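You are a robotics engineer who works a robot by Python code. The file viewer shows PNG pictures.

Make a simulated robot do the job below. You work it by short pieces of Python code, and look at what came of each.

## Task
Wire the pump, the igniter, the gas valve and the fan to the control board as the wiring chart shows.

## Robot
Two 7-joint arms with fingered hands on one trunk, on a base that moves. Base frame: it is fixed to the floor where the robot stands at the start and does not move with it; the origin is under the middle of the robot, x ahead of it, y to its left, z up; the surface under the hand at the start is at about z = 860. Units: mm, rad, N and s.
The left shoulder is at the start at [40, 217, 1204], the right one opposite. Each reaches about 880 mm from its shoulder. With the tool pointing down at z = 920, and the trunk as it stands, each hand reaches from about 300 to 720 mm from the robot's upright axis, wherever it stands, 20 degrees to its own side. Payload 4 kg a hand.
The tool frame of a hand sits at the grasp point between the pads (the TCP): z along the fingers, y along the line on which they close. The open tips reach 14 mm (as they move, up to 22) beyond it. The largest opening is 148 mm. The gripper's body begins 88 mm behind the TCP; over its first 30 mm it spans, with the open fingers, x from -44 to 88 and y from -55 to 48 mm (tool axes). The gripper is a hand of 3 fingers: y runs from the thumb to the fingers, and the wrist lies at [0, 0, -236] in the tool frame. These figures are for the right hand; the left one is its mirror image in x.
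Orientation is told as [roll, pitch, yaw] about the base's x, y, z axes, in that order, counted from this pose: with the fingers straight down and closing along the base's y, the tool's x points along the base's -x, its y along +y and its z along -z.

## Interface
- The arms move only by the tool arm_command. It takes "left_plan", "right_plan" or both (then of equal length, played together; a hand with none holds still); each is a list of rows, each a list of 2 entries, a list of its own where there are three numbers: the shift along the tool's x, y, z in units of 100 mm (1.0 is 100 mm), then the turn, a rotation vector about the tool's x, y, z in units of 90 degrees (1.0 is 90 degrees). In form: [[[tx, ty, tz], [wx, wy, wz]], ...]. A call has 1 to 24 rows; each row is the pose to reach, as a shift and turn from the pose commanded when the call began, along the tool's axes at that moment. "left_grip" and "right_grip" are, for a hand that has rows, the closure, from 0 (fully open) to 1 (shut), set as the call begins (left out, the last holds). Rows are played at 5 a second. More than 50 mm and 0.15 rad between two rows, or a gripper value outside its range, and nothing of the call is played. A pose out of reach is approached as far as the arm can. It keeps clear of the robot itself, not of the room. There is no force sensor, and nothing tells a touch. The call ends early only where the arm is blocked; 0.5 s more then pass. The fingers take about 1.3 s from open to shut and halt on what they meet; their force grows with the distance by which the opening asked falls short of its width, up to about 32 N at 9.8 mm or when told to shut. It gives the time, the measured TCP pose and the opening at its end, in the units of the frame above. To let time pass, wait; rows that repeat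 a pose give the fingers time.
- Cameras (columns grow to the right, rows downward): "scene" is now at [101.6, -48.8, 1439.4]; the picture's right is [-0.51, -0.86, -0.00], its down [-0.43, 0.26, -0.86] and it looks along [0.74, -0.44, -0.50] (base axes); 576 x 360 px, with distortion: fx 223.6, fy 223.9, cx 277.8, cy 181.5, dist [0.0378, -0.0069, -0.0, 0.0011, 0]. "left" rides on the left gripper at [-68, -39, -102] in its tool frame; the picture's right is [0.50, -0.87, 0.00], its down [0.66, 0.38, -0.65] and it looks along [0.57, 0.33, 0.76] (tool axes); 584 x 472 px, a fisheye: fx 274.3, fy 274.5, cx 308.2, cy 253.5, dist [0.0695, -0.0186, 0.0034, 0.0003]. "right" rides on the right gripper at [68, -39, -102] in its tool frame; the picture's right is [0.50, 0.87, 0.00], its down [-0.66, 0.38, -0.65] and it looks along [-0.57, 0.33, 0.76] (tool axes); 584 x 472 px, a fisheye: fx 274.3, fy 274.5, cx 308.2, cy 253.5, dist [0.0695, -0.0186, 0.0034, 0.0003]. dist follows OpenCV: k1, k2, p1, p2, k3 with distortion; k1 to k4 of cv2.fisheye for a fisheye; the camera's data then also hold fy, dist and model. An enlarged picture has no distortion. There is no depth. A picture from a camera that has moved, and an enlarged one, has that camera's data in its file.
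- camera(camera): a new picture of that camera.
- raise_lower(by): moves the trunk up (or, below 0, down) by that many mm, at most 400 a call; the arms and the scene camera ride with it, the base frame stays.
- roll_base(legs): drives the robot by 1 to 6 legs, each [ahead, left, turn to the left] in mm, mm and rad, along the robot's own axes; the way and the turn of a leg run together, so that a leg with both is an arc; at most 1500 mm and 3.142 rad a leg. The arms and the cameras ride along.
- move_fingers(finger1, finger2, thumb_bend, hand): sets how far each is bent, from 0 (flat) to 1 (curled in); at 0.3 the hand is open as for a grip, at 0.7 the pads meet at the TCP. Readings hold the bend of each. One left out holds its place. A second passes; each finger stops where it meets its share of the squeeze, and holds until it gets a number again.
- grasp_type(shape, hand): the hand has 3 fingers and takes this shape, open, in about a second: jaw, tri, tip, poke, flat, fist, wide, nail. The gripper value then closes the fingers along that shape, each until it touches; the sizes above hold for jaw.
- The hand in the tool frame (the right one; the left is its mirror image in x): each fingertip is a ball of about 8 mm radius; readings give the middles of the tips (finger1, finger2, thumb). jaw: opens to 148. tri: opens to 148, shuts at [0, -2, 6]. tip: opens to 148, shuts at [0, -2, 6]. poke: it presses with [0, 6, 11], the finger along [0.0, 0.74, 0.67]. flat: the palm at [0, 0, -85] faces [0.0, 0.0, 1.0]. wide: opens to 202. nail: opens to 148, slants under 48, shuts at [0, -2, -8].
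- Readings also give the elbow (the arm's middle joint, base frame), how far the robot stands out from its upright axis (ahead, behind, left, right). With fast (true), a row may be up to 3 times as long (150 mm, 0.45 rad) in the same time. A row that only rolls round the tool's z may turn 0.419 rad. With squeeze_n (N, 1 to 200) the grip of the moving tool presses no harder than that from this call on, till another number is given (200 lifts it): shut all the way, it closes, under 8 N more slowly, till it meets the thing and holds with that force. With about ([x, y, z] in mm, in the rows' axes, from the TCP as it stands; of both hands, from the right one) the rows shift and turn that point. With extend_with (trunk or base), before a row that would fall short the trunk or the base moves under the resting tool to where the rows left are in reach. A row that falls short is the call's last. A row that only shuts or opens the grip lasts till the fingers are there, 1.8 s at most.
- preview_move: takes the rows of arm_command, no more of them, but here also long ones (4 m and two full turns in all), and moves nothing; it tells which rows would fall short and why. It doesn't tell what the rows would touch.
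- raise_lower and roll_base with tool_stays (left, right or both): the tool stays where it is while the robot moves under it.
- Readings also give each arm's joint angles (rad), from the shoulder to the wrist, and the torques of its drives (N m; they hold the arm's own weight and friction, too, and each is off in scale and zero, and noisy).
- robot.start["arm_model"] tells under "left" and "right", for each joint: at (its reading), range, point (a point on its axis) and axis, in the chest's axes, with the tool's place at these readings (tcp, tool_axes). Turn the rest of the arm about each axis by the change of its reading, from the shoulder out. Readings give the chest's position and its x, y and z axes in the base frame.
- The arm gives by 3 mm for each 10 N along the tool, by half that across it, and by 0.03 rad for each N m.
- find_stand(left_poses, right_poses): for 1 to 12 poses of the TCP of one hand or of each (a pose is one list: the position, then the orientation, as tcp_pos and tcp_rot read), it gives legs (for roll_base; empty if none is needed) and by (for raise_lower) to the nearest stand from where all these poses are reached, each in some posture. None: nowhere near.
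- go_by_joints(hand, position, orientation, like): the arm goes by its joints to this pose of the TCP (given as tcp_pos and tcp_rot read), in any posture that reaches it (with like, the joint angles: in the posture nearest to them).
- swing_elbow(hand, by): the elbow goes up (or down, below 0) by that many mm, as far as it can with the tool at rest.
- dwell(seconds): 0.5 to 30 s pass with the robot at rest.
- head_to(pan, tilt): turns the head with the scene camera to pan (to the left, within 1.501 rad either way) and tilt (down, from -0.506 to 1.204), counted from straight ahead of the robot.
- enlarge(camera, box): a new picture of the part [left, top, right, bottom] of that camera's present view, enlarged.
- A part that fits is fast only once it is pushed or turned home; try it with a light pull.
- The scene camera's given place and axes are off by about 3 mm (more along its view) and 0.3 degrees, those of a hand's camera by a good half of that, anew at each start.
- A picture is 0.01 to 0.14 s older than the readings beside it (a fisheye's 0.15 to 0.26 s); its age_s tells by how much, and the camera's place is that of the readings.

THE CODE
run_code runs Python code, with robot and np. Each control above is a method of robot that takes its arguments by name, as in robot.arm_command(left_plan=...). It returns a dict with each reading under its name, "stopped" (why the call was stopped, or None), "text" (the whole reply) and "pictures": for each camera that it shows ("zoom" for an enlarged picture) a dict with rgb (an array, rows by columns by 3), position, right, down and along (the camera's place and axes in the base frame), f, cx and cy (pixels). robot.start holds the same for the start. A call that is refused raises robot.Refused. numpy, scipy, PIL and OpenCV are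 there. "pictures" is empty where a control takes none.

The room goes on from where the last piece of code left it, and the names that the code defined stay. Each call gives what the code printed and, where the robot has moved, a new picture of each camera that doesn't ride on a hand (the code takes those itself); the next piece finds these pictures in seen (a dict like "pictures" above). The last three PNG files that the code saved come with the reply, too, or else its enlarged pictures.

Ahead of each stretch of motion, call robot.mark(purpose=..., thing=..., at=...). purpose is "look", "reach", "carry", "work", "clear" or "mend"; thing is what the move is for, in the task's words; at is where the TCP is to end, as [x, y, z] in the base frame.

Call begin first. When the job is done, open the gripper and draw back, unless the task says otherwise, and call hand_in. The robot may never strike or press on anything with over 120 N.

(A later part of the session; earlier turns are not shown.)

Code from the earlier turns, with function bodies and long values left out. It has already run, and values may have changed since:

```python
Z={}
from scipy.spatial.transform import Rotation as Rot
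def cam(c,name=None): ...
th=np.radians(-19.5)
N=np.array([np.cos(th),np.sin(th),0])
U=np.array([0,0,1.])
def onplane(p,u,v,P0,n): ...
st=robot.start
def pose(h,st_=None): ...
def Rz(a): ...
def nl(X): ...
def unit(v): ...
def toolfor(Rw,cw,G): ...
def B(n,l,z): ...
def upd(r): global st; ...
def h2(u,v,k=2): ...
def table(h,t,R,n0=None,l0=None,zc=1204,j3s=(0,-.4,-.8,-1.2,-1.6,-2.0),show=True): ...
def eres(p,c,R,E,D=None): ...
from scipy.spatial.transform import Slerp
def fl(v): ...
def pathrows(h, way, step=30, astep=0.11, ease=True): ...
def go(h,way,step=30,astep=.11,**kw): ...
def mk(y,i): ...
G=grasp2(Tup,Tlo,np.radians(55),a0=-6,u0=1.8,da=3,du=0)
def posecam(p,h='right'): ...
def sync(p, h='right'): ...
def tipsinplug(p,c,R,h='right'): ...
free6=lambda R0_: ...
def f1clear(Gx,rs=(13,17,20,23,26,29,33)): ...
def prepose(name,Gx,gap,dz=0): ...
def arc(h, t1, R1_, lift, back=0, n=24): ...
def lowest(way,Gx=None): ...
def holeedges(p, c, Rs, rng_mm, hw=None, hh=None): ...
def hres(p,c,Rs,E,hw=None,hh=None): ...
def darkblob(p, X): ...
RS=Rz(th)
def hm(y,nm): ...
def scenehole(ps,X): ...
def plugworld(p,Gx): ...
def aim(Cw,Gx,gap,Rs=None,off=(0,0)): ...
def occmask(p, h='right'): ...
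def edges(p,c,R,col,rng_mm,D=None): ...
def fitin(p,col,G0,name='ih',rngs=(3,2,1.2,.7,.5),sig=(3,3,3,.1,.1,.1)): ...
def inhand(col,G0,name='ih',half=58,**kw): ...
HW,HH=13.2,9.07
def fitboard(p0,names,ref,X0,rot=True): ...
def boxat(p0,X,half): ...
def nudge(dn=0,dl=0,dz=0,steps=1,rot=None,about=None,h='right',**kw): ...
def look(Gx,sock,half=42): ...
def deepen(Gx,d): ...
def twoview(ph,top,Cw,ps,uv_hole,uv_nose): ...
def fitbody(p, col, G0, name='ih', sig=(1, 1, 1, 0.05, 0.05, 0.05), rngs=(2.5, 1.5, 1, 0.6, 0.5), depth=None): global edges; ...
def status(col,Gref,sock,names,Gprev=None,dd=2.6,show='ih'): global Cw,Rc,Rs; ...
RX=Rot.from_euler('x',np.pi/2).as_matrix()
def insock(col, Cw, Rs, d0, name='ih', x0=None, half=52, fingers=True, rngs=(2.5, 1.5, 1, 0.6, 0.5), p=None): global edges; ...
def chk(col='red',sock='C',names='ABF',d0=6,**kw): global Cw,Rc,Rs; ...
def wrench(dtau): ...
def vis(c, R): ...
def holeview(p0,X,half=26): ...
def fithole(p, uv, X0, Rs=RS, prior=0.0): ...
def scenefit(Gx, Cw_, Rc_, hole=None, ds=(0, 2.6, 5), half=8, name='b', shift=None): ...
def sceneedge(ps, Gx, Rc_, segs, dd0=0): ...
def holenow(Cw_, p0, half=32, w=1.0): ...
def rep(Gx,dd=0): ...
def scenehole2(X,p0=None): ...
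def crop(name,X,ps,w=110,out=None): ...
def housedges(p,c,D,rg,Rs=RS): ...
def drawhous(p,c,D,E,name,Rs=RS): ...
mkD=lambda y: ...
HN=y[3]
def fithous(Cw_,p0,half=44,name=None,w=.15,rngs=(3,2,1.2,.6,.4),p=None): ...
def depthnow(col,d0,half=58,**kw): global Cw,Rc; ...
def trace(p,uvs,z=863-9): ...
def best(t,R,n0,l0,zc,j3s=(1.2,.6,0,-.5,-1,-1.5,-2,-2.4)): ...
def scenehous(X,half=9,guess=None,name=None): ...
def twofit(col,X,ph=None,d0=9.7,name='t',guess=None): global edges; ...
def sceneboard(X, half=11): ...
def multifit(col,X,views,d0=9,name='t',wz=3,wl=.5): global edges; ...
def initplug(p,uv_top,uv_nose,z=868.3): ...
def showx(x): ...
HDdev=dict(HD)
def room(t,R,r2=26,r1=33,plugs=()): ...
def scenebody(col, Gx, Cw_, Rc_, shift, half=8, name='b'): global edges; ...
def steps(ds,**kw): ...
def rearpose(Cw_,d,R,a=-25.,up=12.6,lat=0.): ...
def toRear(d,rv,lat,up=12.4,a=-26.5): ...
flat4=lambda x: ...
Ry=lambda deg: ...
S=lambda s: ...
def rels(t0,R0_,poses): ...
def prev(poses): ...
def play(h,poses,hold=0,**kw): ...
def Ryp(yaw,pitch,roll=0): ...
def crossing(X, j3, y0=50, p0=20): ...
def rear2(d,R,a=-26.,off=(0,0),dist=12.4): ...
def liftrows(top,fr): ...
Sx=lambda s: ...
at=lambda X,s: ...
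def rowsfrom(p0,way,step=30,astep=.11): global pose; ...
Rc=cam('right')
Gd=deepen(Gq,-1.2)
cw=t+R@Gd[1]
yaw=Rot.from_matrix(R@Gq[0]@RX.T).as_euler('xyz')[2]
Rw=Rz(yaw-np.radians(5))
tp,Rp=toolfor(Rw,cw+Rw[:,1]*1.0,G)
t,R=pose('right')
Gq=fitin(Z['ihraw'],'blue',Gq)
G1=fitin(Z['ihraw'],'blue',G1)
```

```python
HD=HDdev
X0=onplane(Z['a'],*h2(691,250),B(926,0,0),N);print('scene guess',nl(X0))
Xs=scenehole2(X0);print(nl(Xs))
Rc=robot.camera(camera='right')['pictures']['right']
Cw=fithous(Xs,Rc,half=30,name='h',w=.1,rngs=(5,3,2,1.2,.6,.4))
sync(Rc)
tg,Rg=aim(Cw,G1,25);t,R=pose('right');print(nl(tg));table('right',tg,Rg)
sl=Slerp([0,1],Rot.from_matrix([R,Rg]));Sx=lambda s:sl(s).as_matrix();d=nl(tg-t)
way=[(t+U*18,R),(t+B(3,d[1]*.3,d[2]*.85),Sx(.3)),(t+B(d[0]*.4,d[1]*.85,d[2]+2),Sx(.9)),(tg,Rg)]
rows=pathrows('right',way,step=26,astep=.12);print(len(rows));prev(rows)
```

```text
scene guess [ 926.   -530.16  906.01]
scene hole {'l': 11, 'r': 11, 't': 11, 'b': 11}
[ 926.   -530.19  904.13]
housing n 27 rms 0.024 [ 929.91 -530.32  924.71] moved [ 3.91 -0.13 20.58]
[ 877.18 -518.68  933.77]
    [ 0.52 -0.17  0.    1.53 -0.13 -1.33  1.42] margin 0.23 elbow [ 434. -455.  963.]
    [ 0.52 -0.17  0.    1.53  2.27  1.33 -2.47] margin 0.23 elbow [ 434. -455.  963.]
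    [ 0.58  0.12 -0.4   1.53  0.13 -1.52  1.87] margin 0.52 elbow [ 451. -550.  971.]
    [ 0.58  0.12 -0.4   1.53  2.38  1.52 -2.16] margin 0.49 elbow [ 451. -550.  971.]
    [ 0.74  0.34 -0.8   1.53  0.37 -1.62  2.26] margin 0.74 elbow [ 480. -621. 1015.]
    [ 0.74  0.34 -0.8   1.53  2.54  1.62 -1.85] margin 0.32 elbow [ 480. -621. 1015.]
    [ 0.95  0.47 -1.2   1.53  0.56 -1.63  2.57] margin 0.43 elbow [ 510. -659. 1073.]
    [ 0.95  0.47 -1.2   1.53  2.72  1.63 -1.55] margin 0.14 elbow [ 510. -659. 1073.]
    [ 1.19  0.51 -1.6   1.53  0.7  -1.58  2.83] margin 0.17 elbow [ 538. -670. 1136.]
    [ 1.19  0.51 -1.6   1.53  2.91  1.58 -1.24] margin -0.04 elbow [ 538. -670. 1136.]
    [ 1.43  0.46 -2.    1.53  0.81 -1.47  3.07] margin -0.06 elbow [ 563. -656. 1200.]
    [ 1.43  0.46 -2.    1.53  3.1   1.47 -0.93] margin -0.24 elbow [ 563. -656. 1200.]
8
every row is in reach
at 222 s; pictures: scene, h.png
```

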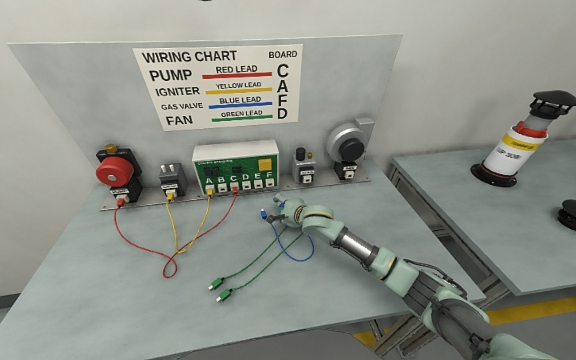

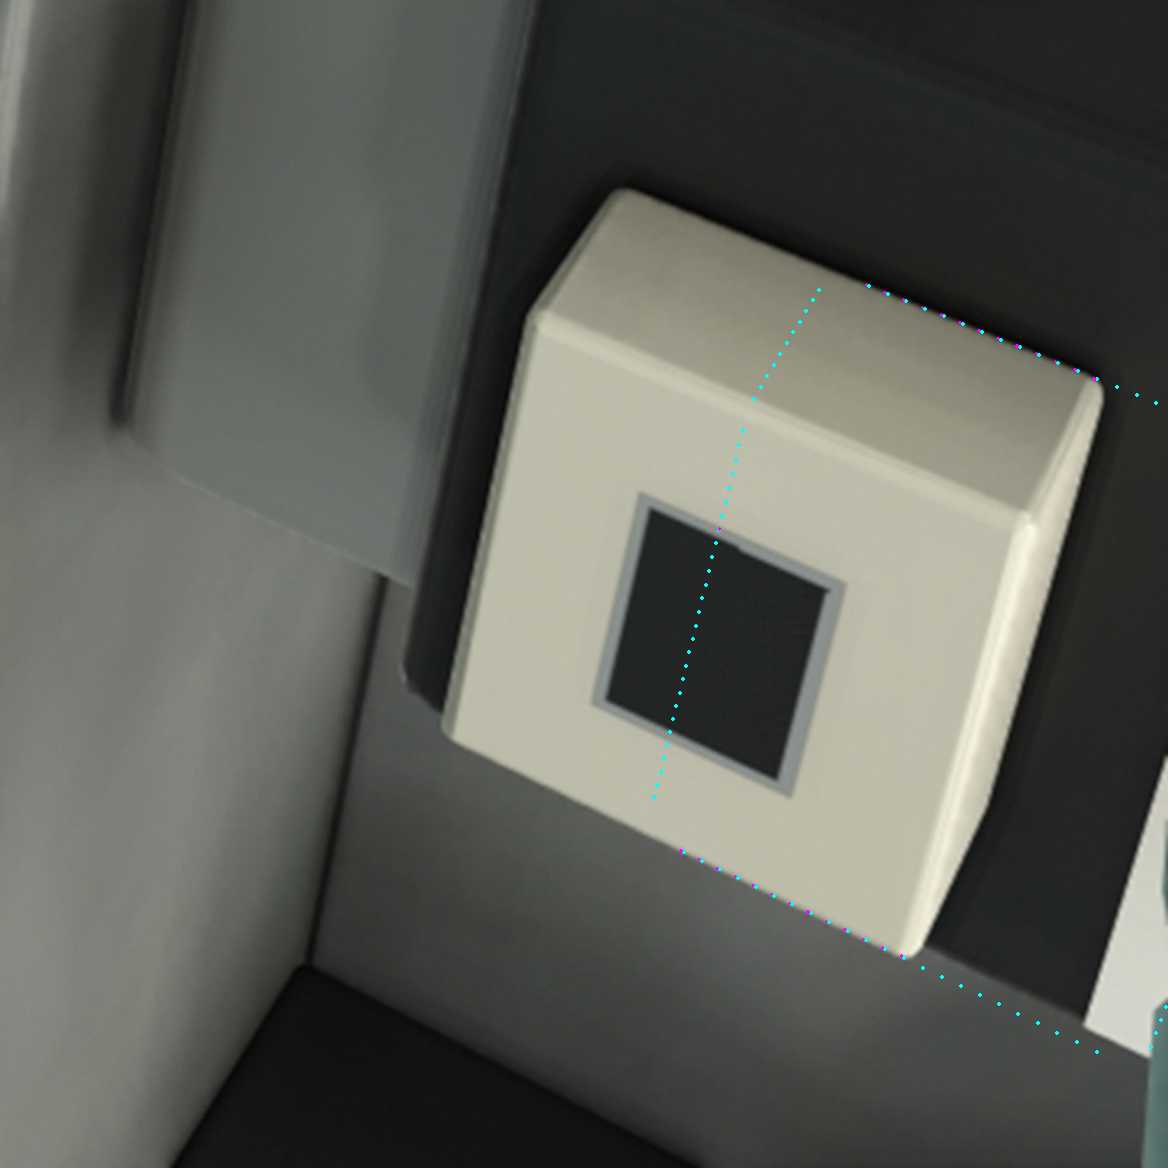

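```python
p=robot.enlarge(camera='right',box=boxat(Rc,Xs+N*5,30))['pictures']['zoom']
X1=onplane(p,*h2(719,645),B(928,0,0),N);print(nl(X1))
Cw=fithous(X1,Rc,half=30,name='h',w=.05)
sync(Rc)
tg,Rg=aim(Cw,G1,25);t,R=pose('right');print(nl(tg))
sl=Slerp([0,1],Rot.from_matrix([R,Rg]));Sx=lambda s:sl(s).as_matrix();d=nl(tg-t)
way=[(t+U*18,R),(t+B(3,d[1]*.3,d[2]*.85),Sx(.3)),(t+B(d[0]*.4,d[1]*.85,d[2]+2),Sx(.9)),(tg,Rg)]
rows=pathrows('right',way,step=26,astep=.12);print(len(rows))
if prev(rows) and abs(Cw[2]-912)<5 and abs(nl(Cw)[0]-928)<8:
    robot.mark(purpose='carry',thing='blue plug to the gas valve socket',at=fl(tg))
    play('right',rows)
    G2=inhand('blue',G1)
    Rc=robot.camera(camera='right')['pictures']['right'];Cw=fithous(Cw,Rc,name='h');rep(G2)
```

```text
[ 928.   -528.64  913.71]
housing n 124 rms 0.088 [ 928.31 -529.02  913.48] moved [ 0.31 -0.38 -0.23]
[ 875.58 -517.38  922.54]
8
every row is in reach
t 224.3 at [ 874.43 -515.79  922.8 ] err [-1.15  1.59  0.26] rot err deg [-0.05  0.16 -0.15] q [ 0.62  0.23 -0.59  1.53  0.22 -1.57  2.06] elbow z 982.7
fit n [74] rms [0.07]
plug in tool [-8.97  5.6  12.94] turn [ 3.13 -0.66  0.62] tips in plug [ 19.39  28.62 -18.13  -8.74   1.81  11.13  -3.19   1.62 -15.81]
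housing n 101 rms 0.051 [ 928.98 -531.24  914.13] moved [ 0.66 -2.22  0.65]
nose - hole [-25.82   2.67  -0.43] turn [ 3.21 -0.58 -0.59]
at 224 s; pictures: scene, ihraw.png, ih0.png, h.png
```

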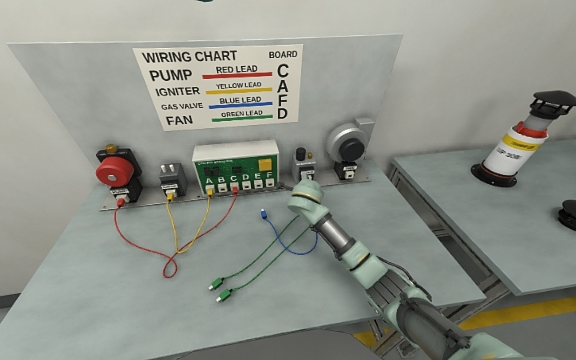

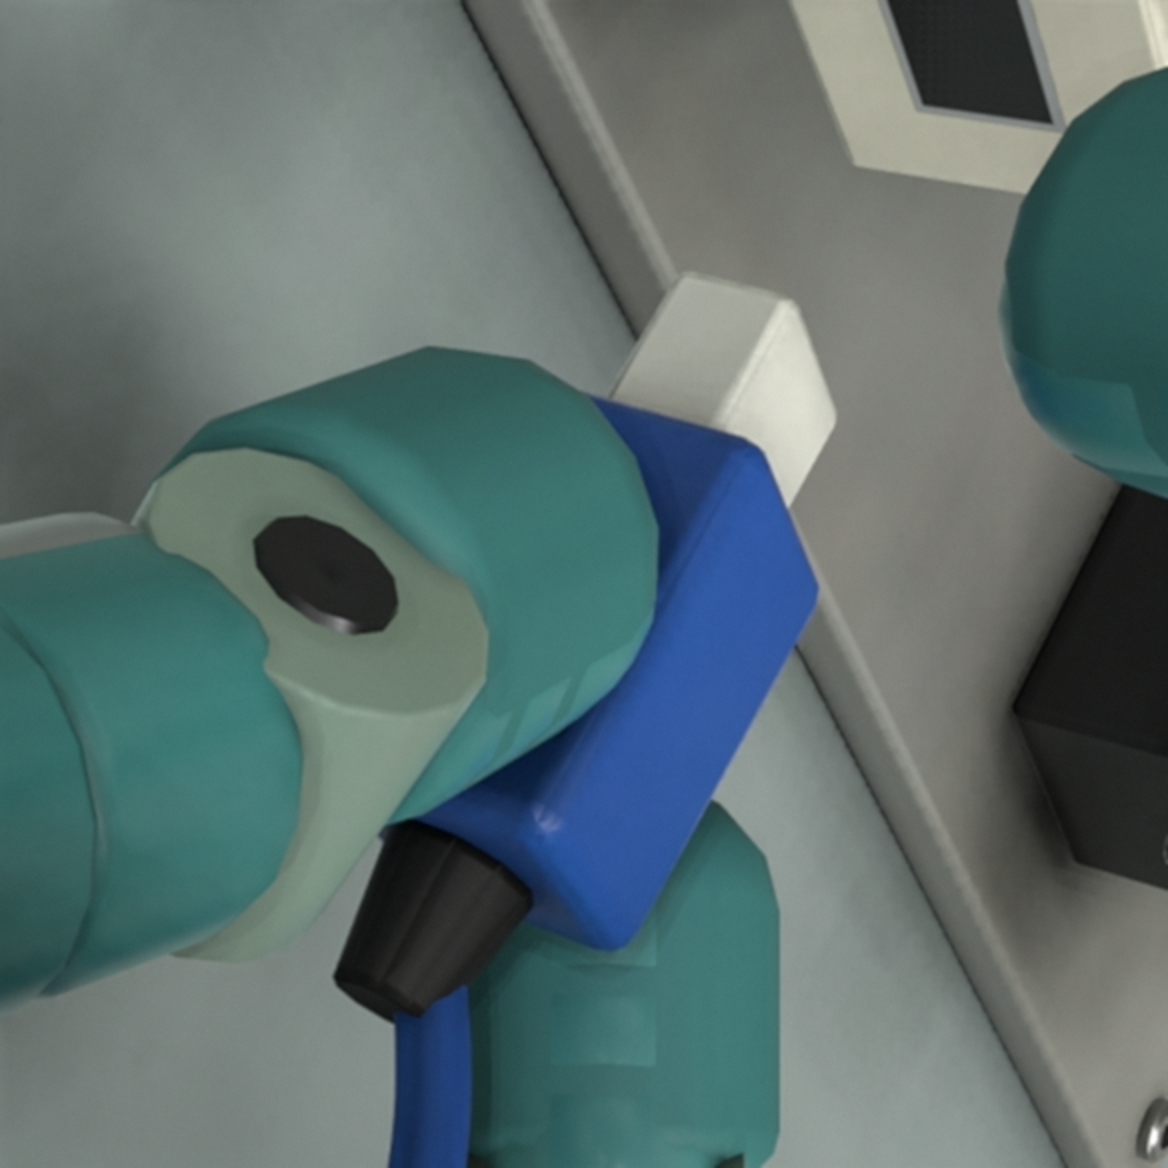

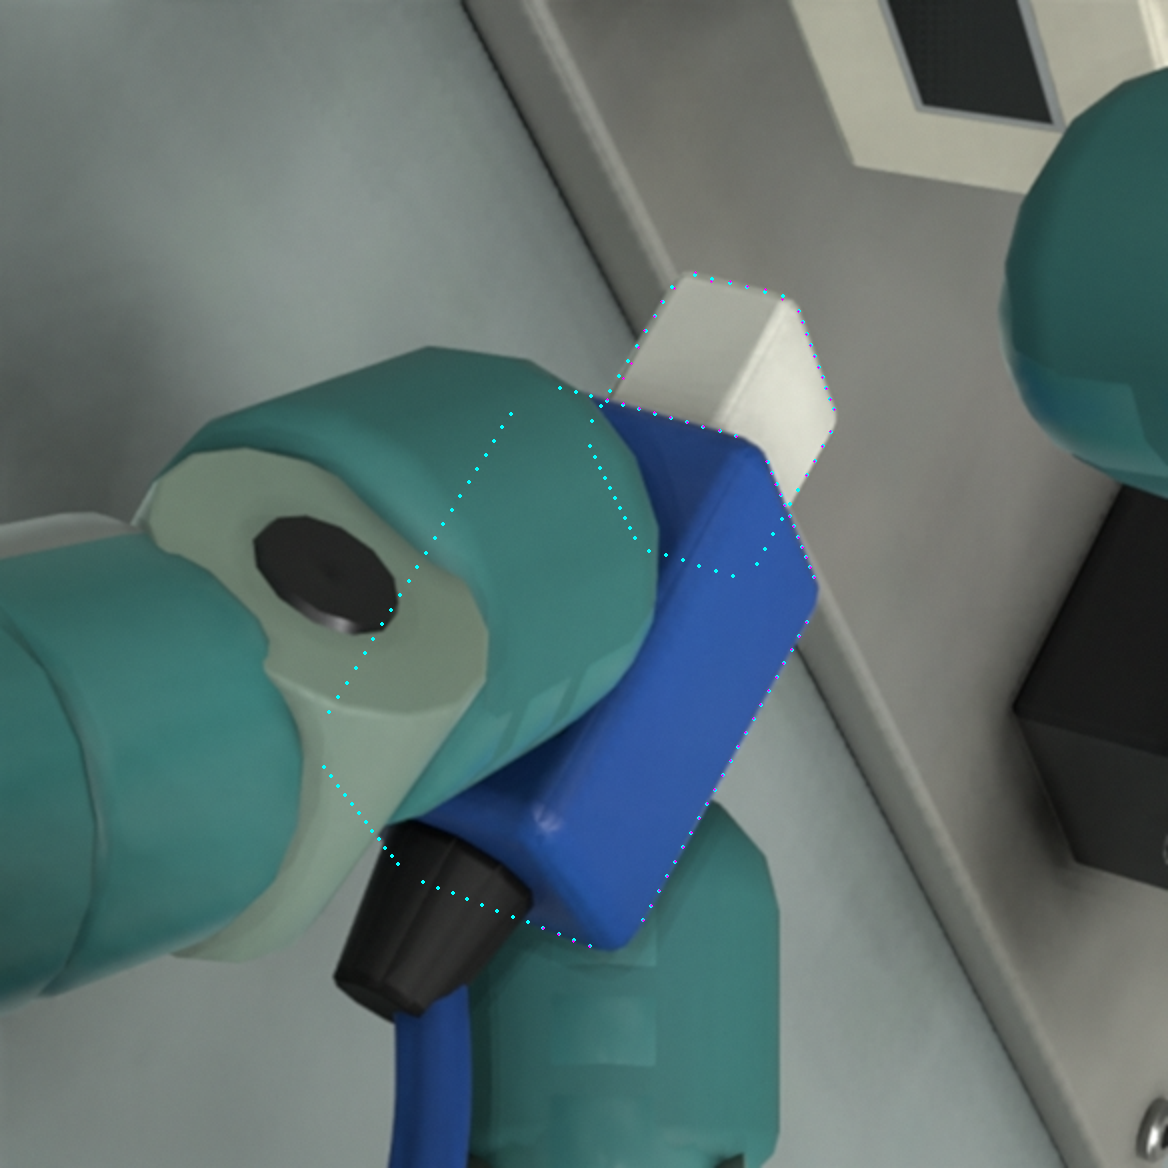

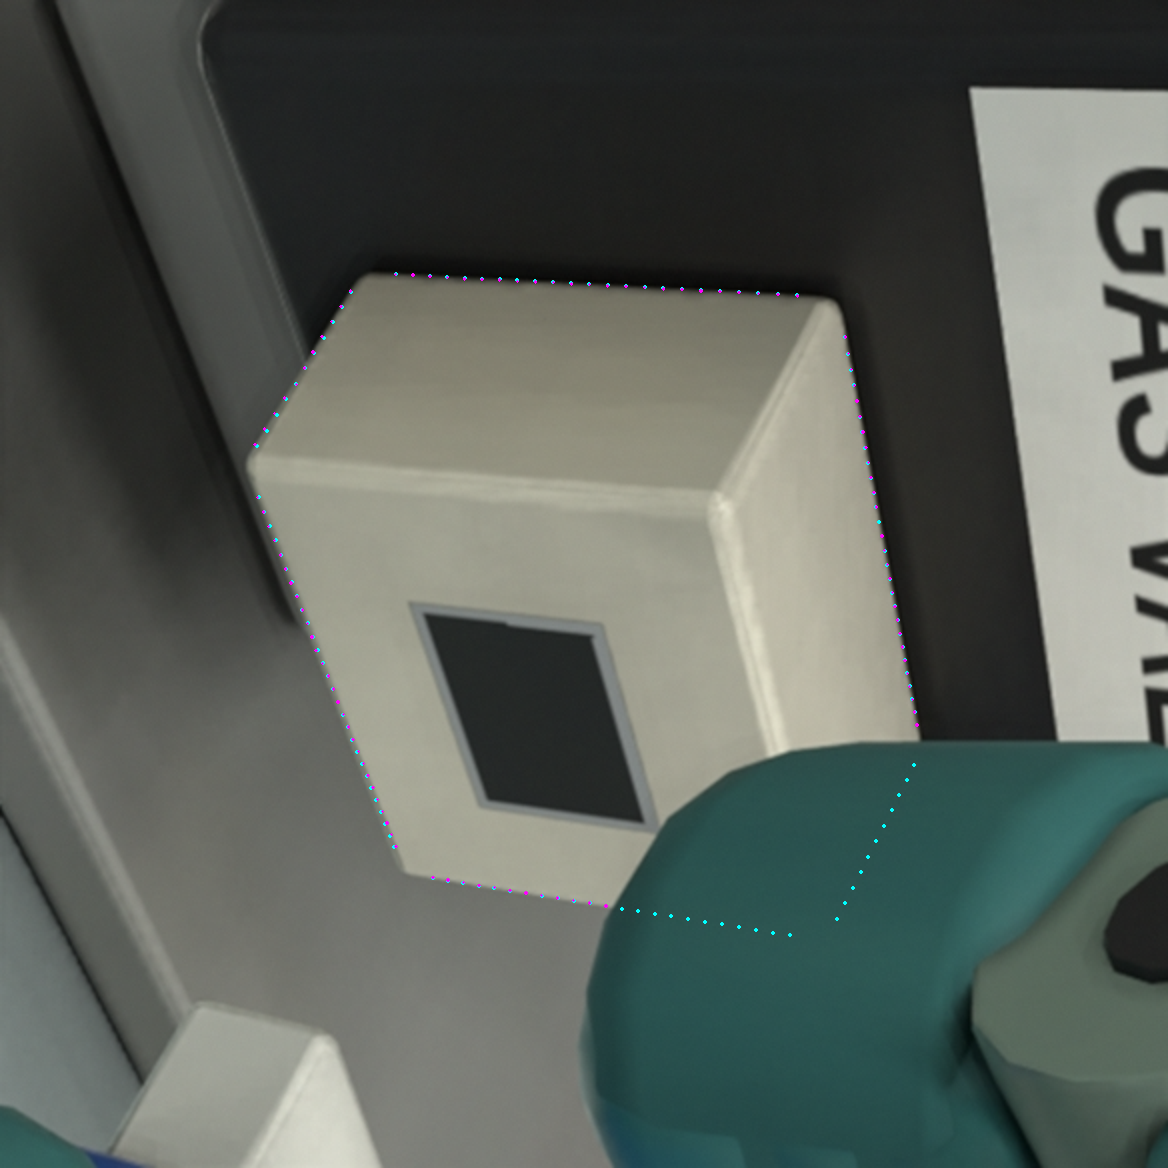

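```python
sync(Rc)
tg,Rg=aim(Cw,G2,2.5);t,R=pose('right')
play('right',[(t+(tg-t)*.3+B(0,nl(tg-t)[1]*.4,0),Rg),(tg-N*8,Rg),(tg-N*2.5,Rg),(tg,Rg)])
G3=inhand('blue',G2)
Rc=robot.camera(camera='right')['pictures']['right'];Cw=fithous(Cw,Rc,name='h');rep(G3);Ch=holenow(Cw,Rc)
tq0=np.array(st['right_joint torques'])
```

```text
t 225.4 at [ 897.23 -518.75  922.5 ] err [-0.88 -1.24  0.71] rot err deg [0.05 0.12 0.03] q [ 0.69  0.23 -0.64  1.41  0.2  -1.52  2.04] elbow z 997.7
fit n [73] rms [0.06]
plug in tool [-8.77  5.48 12.58] turn [0.08 0.54 0.26] tips in plug [ 19.87  28.29 -17.66  -8.65   1.65  11.36  -2.85   1.4  -15.52]
housing n 70 rms 0.112 [ 927.27 -529.05  915.86] moved [-1.7   2.19  1.74]
nose - hole [-2.59 -2.19  0.87] turn [ 0.02 -0.18  0.46]
hole {'l': 11, 'r': 3, 't': 11, 'b': 6} rms 0.063 [ 927.3  -529.    915.83] moved [ 0.02  0.04 -0.03]
at 225 s; pictures: scene, ihraw.png, ih0.png, h.png
```

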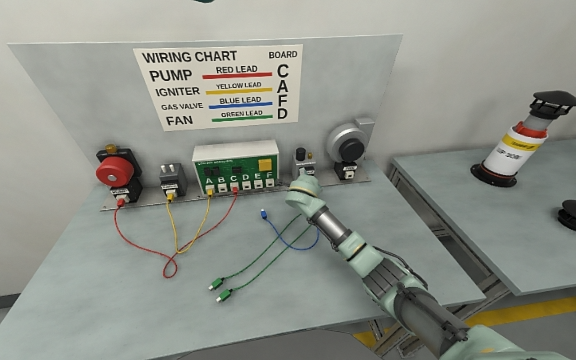

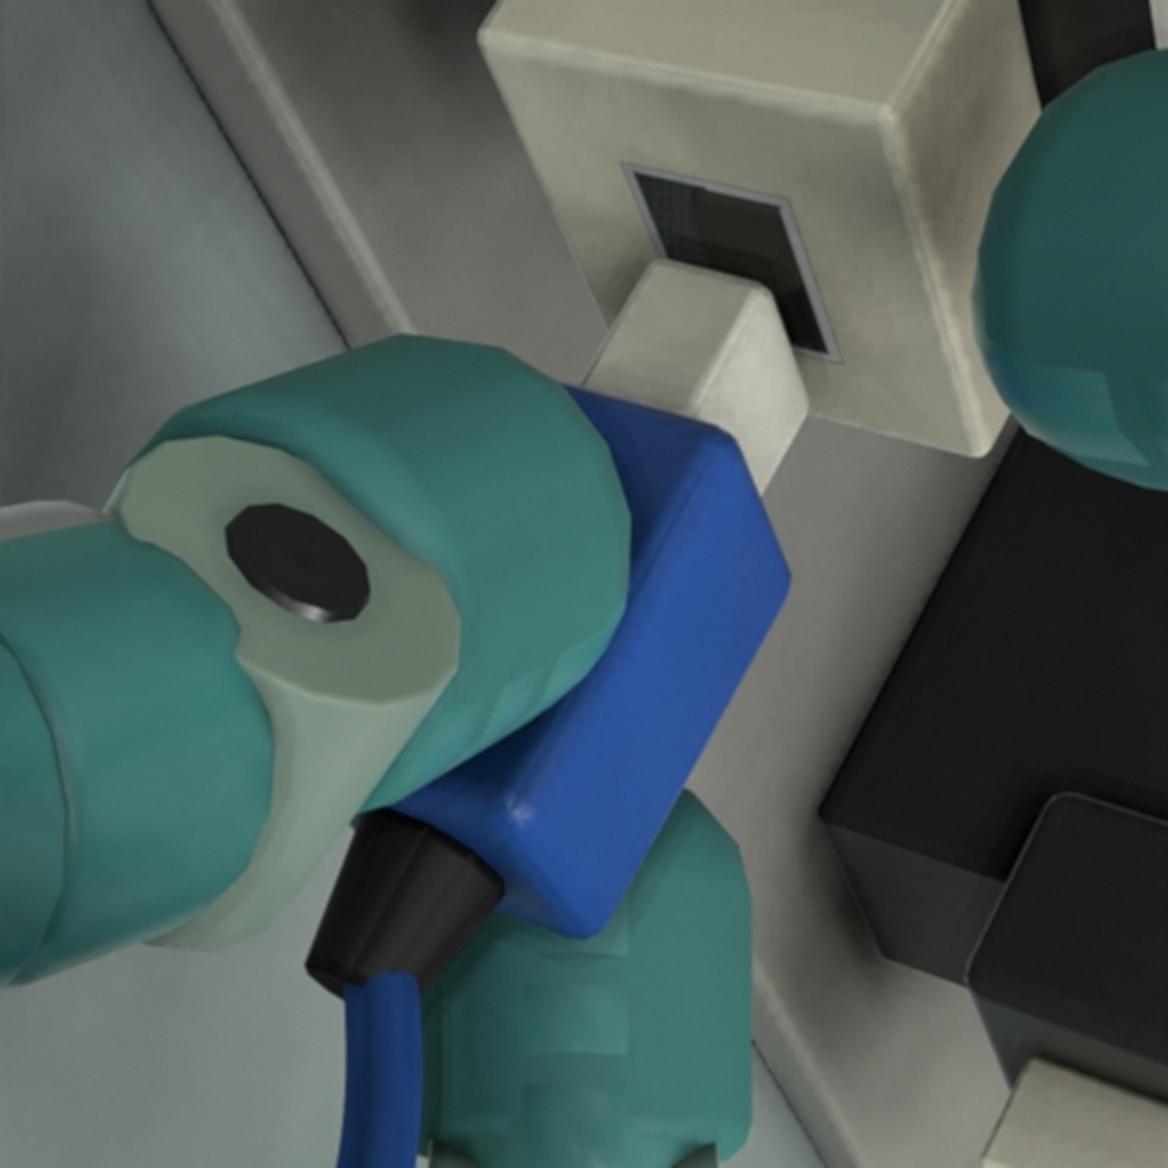

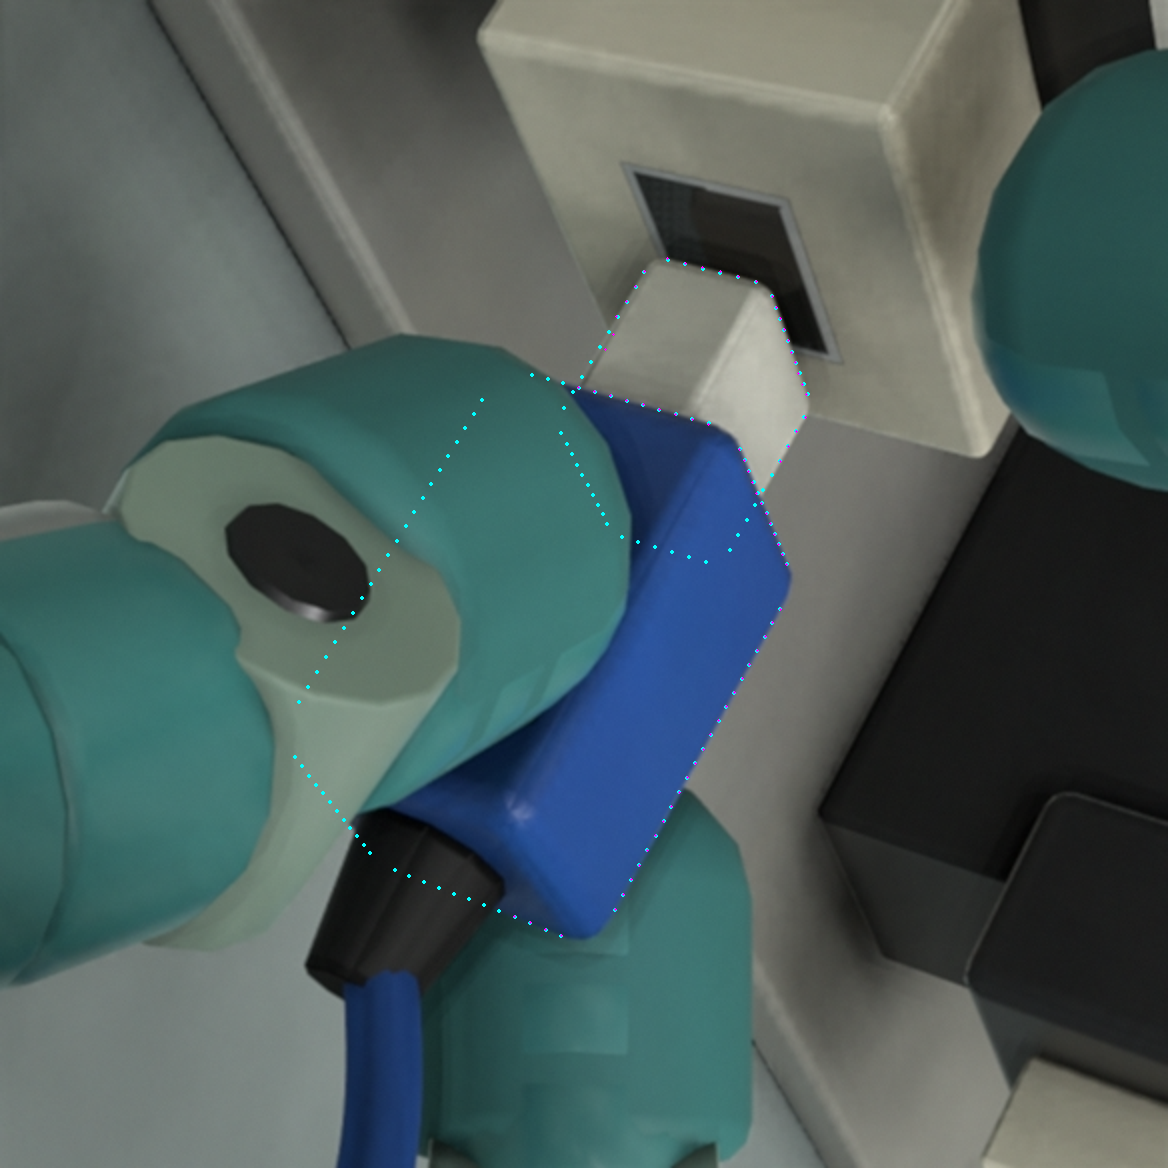

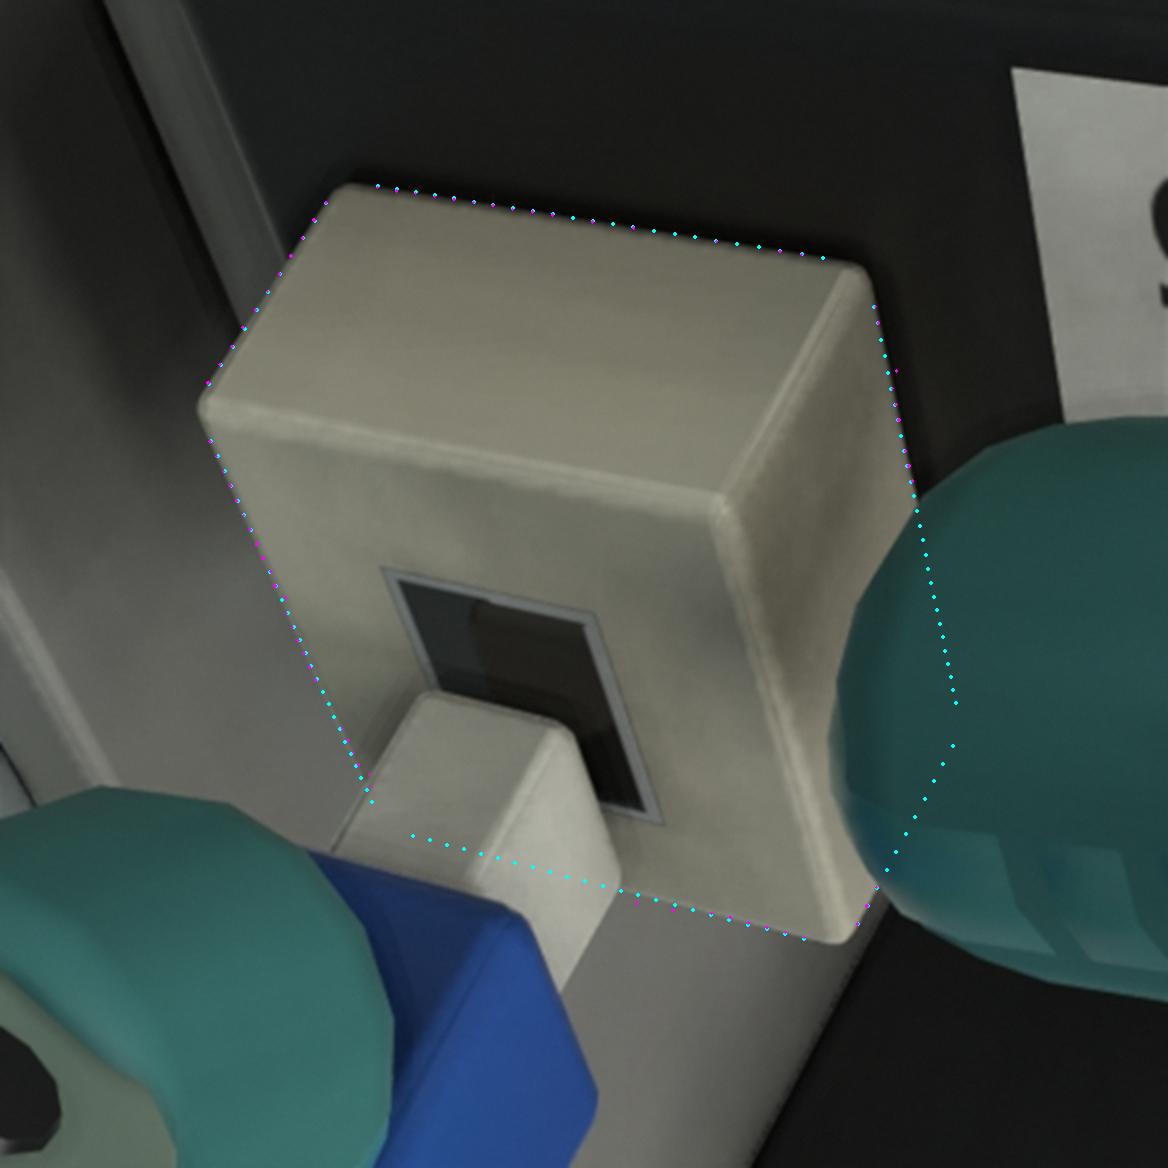

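```python
print(HD,HN,HW,HH)
p=robot.enlarge(camera='right',box=boxat(Rc,Cw+N*5,44))['pictures']['zoom'];v=unit(Cw-p['position']);print('view',nl(v))
for dd in(0,1.5,3):
    c=fithous(Cw+v*dd,Rc,w=.02,rngs=(1.2,.6,.4,.3),p=p)
    E=housedges(p,c+N*HN,HD,.4);r_=eres(p,c+N*HN+N*HD['Lb']/2,RS,E,HD);grp={}
    for e_,x_ in zip(E,r_):grp.setdefault(tuple(np.where(abs(abs(e_[1][0])-1)<1e-9,e_[1][0],0).astype(int).tolist()),[]).append(x_)
    print({k:(len(x_),round(float(np.median(x_)),3),round(float(np.std(x_)),3)) for k,x_ in grp.items()})
    print('along view',(c-Cw)@v)
c2=holenow(Cw,Rc,w=.01);print((c2-Cw)@v)
```

```text
{'Lb': np.float64(13.861844739544283), 'Wb': np.float64(30.046798571196287), 'Hb': np.float64(25.719371364961553), 'Ln': 10.05, 'Wn': 7.7, 'Hn': 11.4, 'rb': 1.0, 'rn': 0.7} 0.42119116406083773 13.2 9.07
view [ 0.49 -0.74 -0.46]
housing n 68 rms 0.083 [ 927.26 -529.04  915.85] moved [-0.02  0.01 -0.01]
{(0, -1, 1): (3, 0.019, 0.004), (0, 1, -1): (11, -0.022, 0.018), (-1, 0, -1): (23, -0.018, 0.09), (1, 0, 1): (7, -0.069, 0.01), (-1, -1, 0): (9, 0.088, 0.152), (1, 1, 0): (16, 0.035, 0.012)}
along view -0.00903734480142113
housing n 68 rms 0.083 [ 927.26 -529.04  915.85] moved [-0.76  1.11  0.68]
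{(0, -1, 1): (3, 0.019, 0.004), (0, 1, -1): (11, -0.022, 0.018), (-1, 0, -1): (23, -0.018, 0.09), (1, 0, 1): (7, -0.069, 0.01), (-1, -1, 0): (9, 0.088, 0.152), (1, 1, 0): (16, 0.035, 0.012)}
along view -0.006685960901757955
housing n 68 rms 0.083 [ 927.26 -529.04  915.85] moved [-1.49  2.22  1.36]
{(0, -1, 1): (3, 0.019, 0.004), (0, 1, -1): (11, -0.022, 0.018), (-1, 0, -1): (23, -0.018, 0.09), (1, 0, 1): (7, -0.069, 0.01), (-1, -1, 0): (9, 0.088, 0.152), (1, 1, 0): (16, 0.035, 0.012)}
along view -0.004689886586689542
hole {'l': 11, 'r': 3, 't': 11, 'b': 6} rms 0.064 [ 927.22 -528.88  915.9 ] moved [-0.06  0.16  0.04]
-0.16567312193857112
at 225 s; pictures: 727_zoom.png, 728_zoom.png
```

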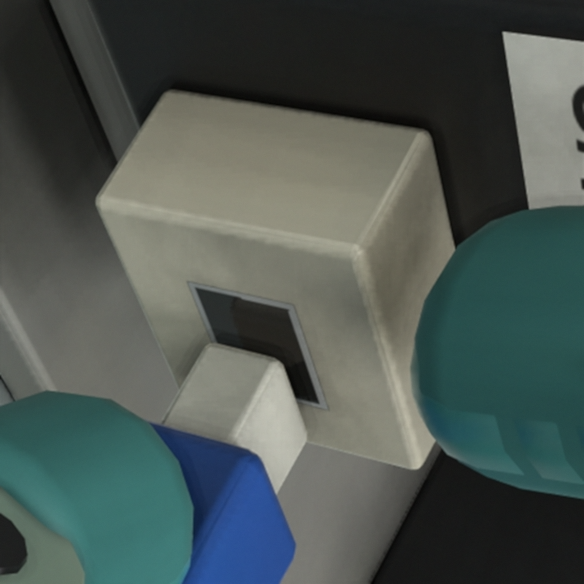

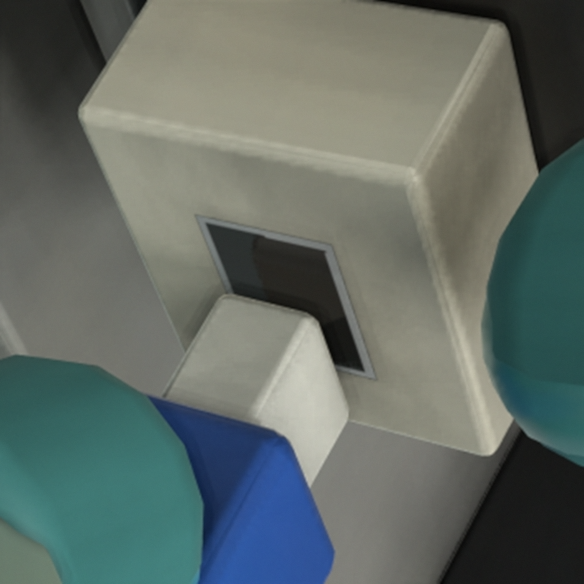

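```python
steps([(.6,1.6,-.7),(1.5,2.1,-.9)])
G3=inhand('blue',G3)
Rc=robot.camera(camera='right')['pictures']['right'];Cw=fithous(Cw,Rc,name='h');e=rep(G3);Ch=holenow(Cw,Rc,w=.01)
```

```text
t 226.2 at [ 898.49 -515.13  922.  ] err [-0.24  1.53  0.4 ] rot err deg [0. 0. 0.] q [ 0.69  0.22 -0.64  1.41  0.2  -1.51  2.05] elbow z 999.9
fit n [71] rms [0.05]
plug in tool [-8.86  5.61 12.71] turn [-0.6  -0.65  0.29] tips in plug [ 19.74  28.41 -17.77  -8.59   1.6   11.29  -3.09   1.6  -15.66]
housing n 69 rms 0.085 [ 927.68 -529.27  913.57] moved [ 0.4  -0.23 -2.29]
nose - hole [-0.14  0.33  0.45] turn [-0.49 -0.52 -0.05]
hole {'l': 7, 'r': 1, 't': 11} rms 0.051 [ 928.09 -529.82  914.19] moved [ 0.42 -0.55  0.62]
at 226 s; pictures: scene, ihraw.png, ih0.png, h.png
```

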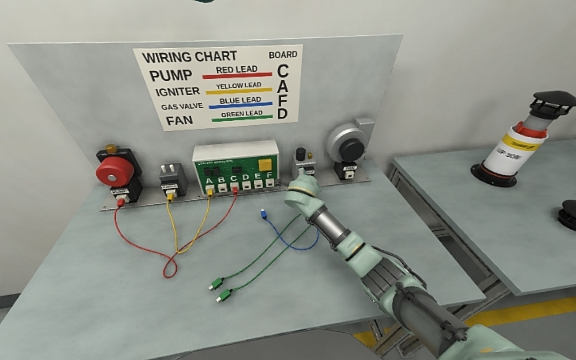

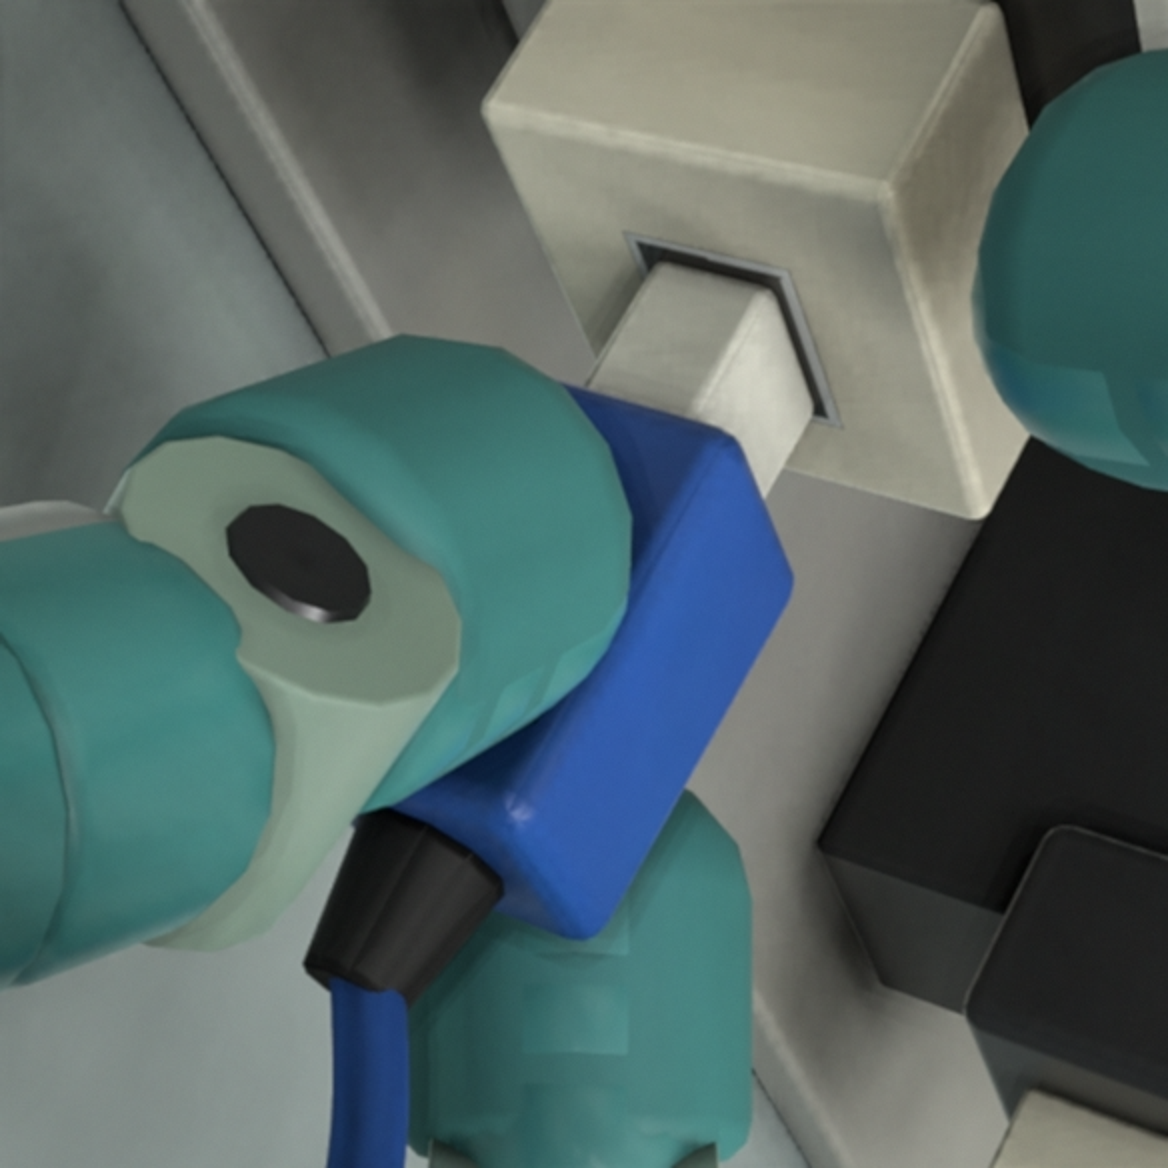

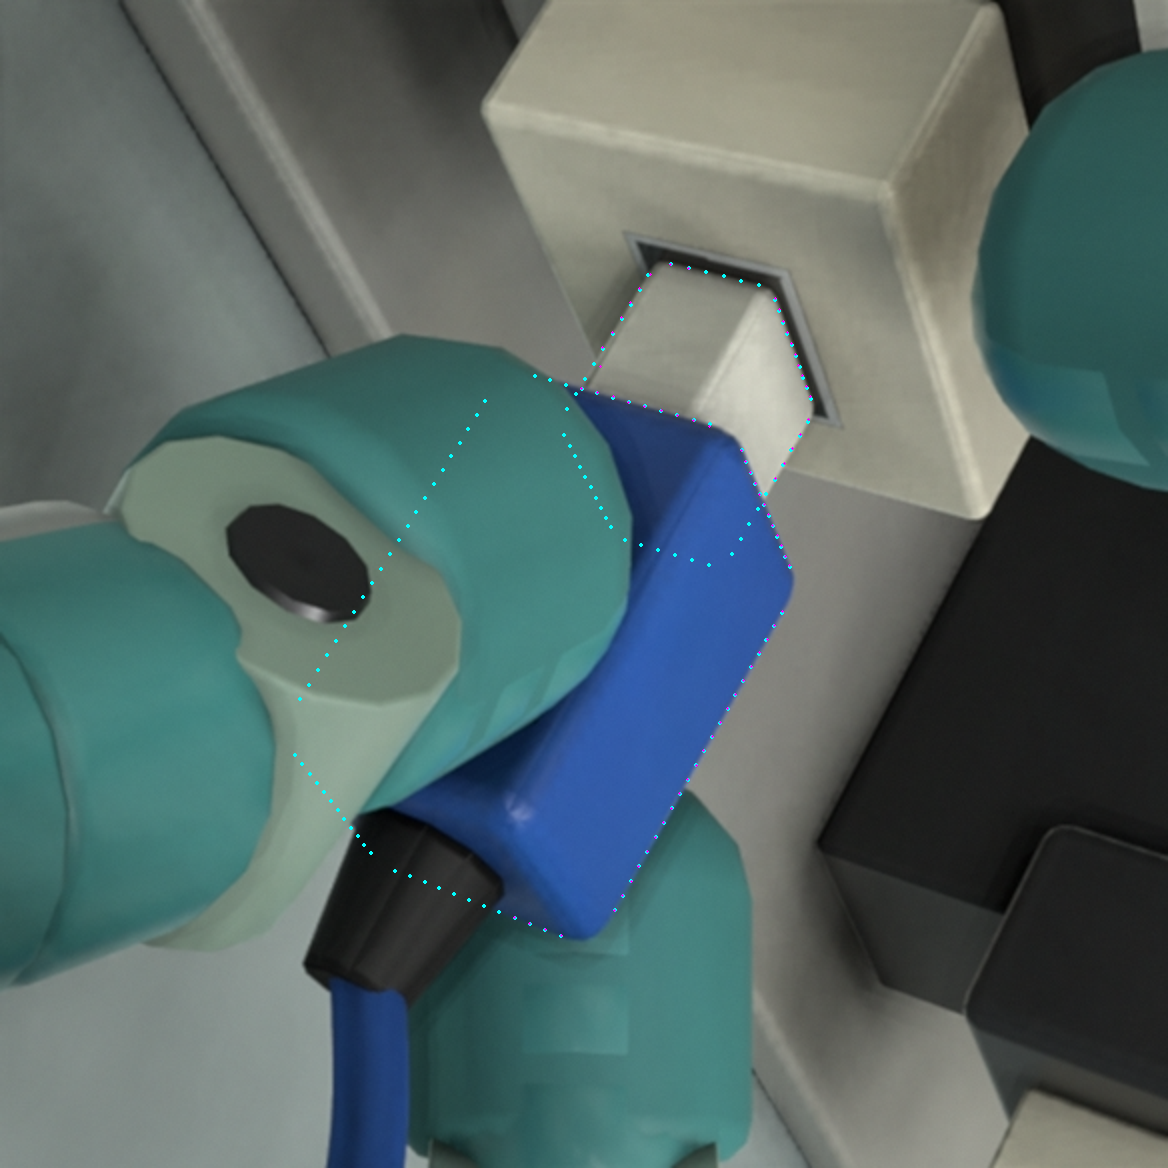

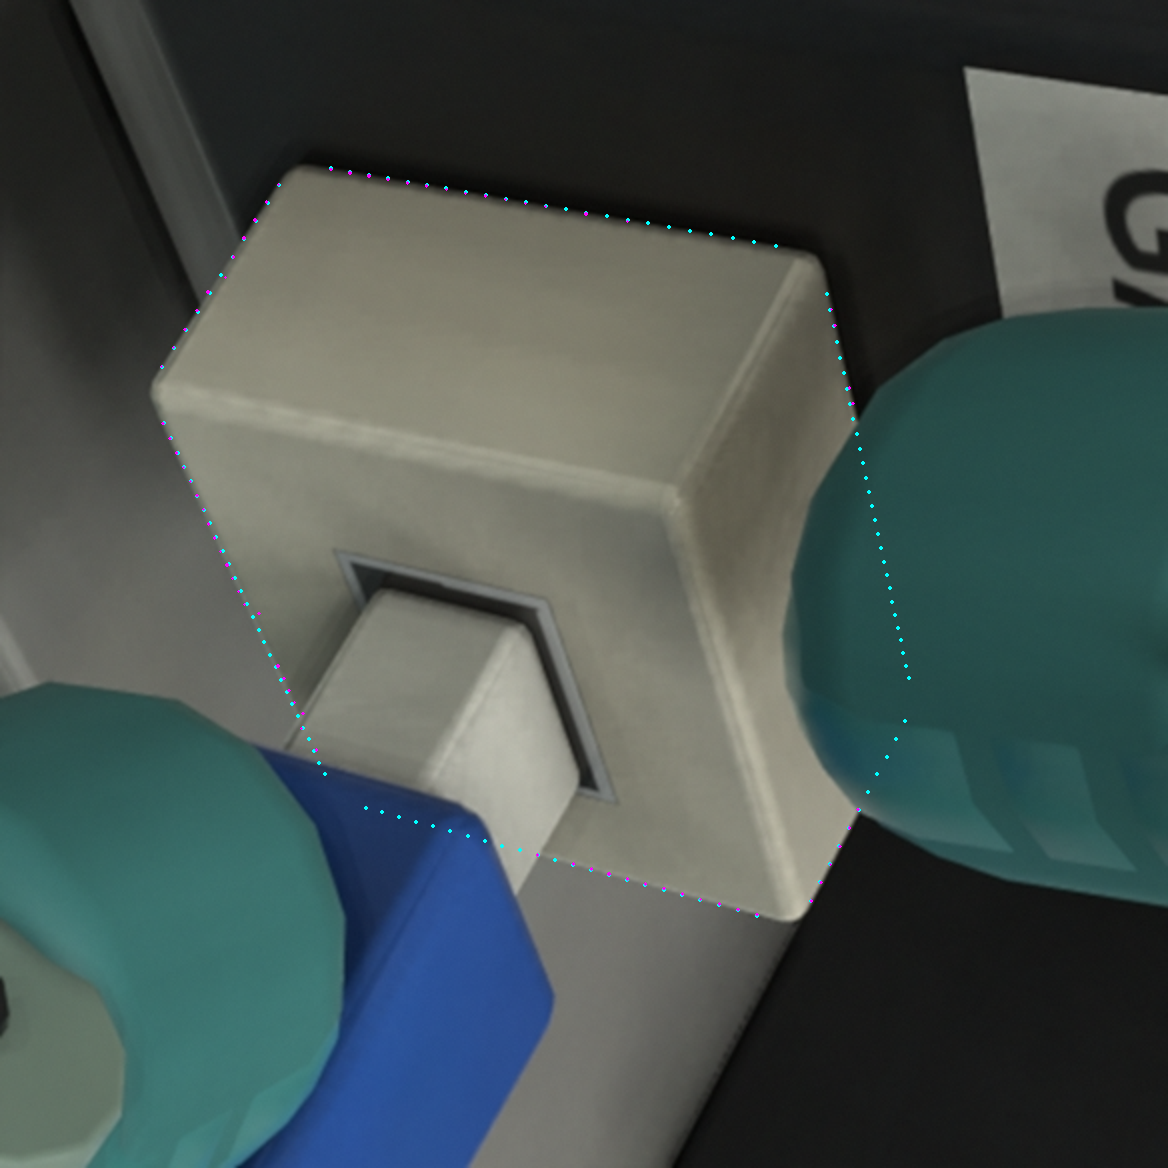

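```python
robot.mark(purpose='work',thing='blue plug into the gas valve socket',at=fl(pose('right')[0]+B(12,-.5,-.3)))
steps([(1,-.3,-.3),(2.5,-.4,-.3),(4,-.4,-.3)])
upd(robot.move_fingers(finger1=0.62,finger2=0.82,thumb_bend=0.73,hand='right'));print(st['right_bend'])
x,Gi=depthnow('blue',1.5)
print('F',wrench(np.array(st['right_joint torques'])-tq0))
```

```text
t 227.1 at [ 899.28 -515.27  921.6 ] err [-3.21  0.26 -0.1 ] rot err deg [ 0.07 -0.03 -0.09] q [ 0.7   0.22 -0.64  1.39  0.19 -1.5   2.04] elbow z 999.5
[0.63, 0.63, 0.68]
housing n 40 rms 0.080 [ 926.99 -531.59  915.  ] moved [-0.69 -2.32  1.43]
fit n [47] rms [0.08]
depth 3.8 off [ 0.03 -1.08] turn [-4.01  0.44 -0.38] tips (a,up,right) [ 11.74  21.24 -15.41  -5.93   2.47   7.34  -5.15   3.25 -15.7 ]
F [ 2.43  0.45 -0.96]
at 229 s; pictures: scene, h.png, araw.png, a0.png
```

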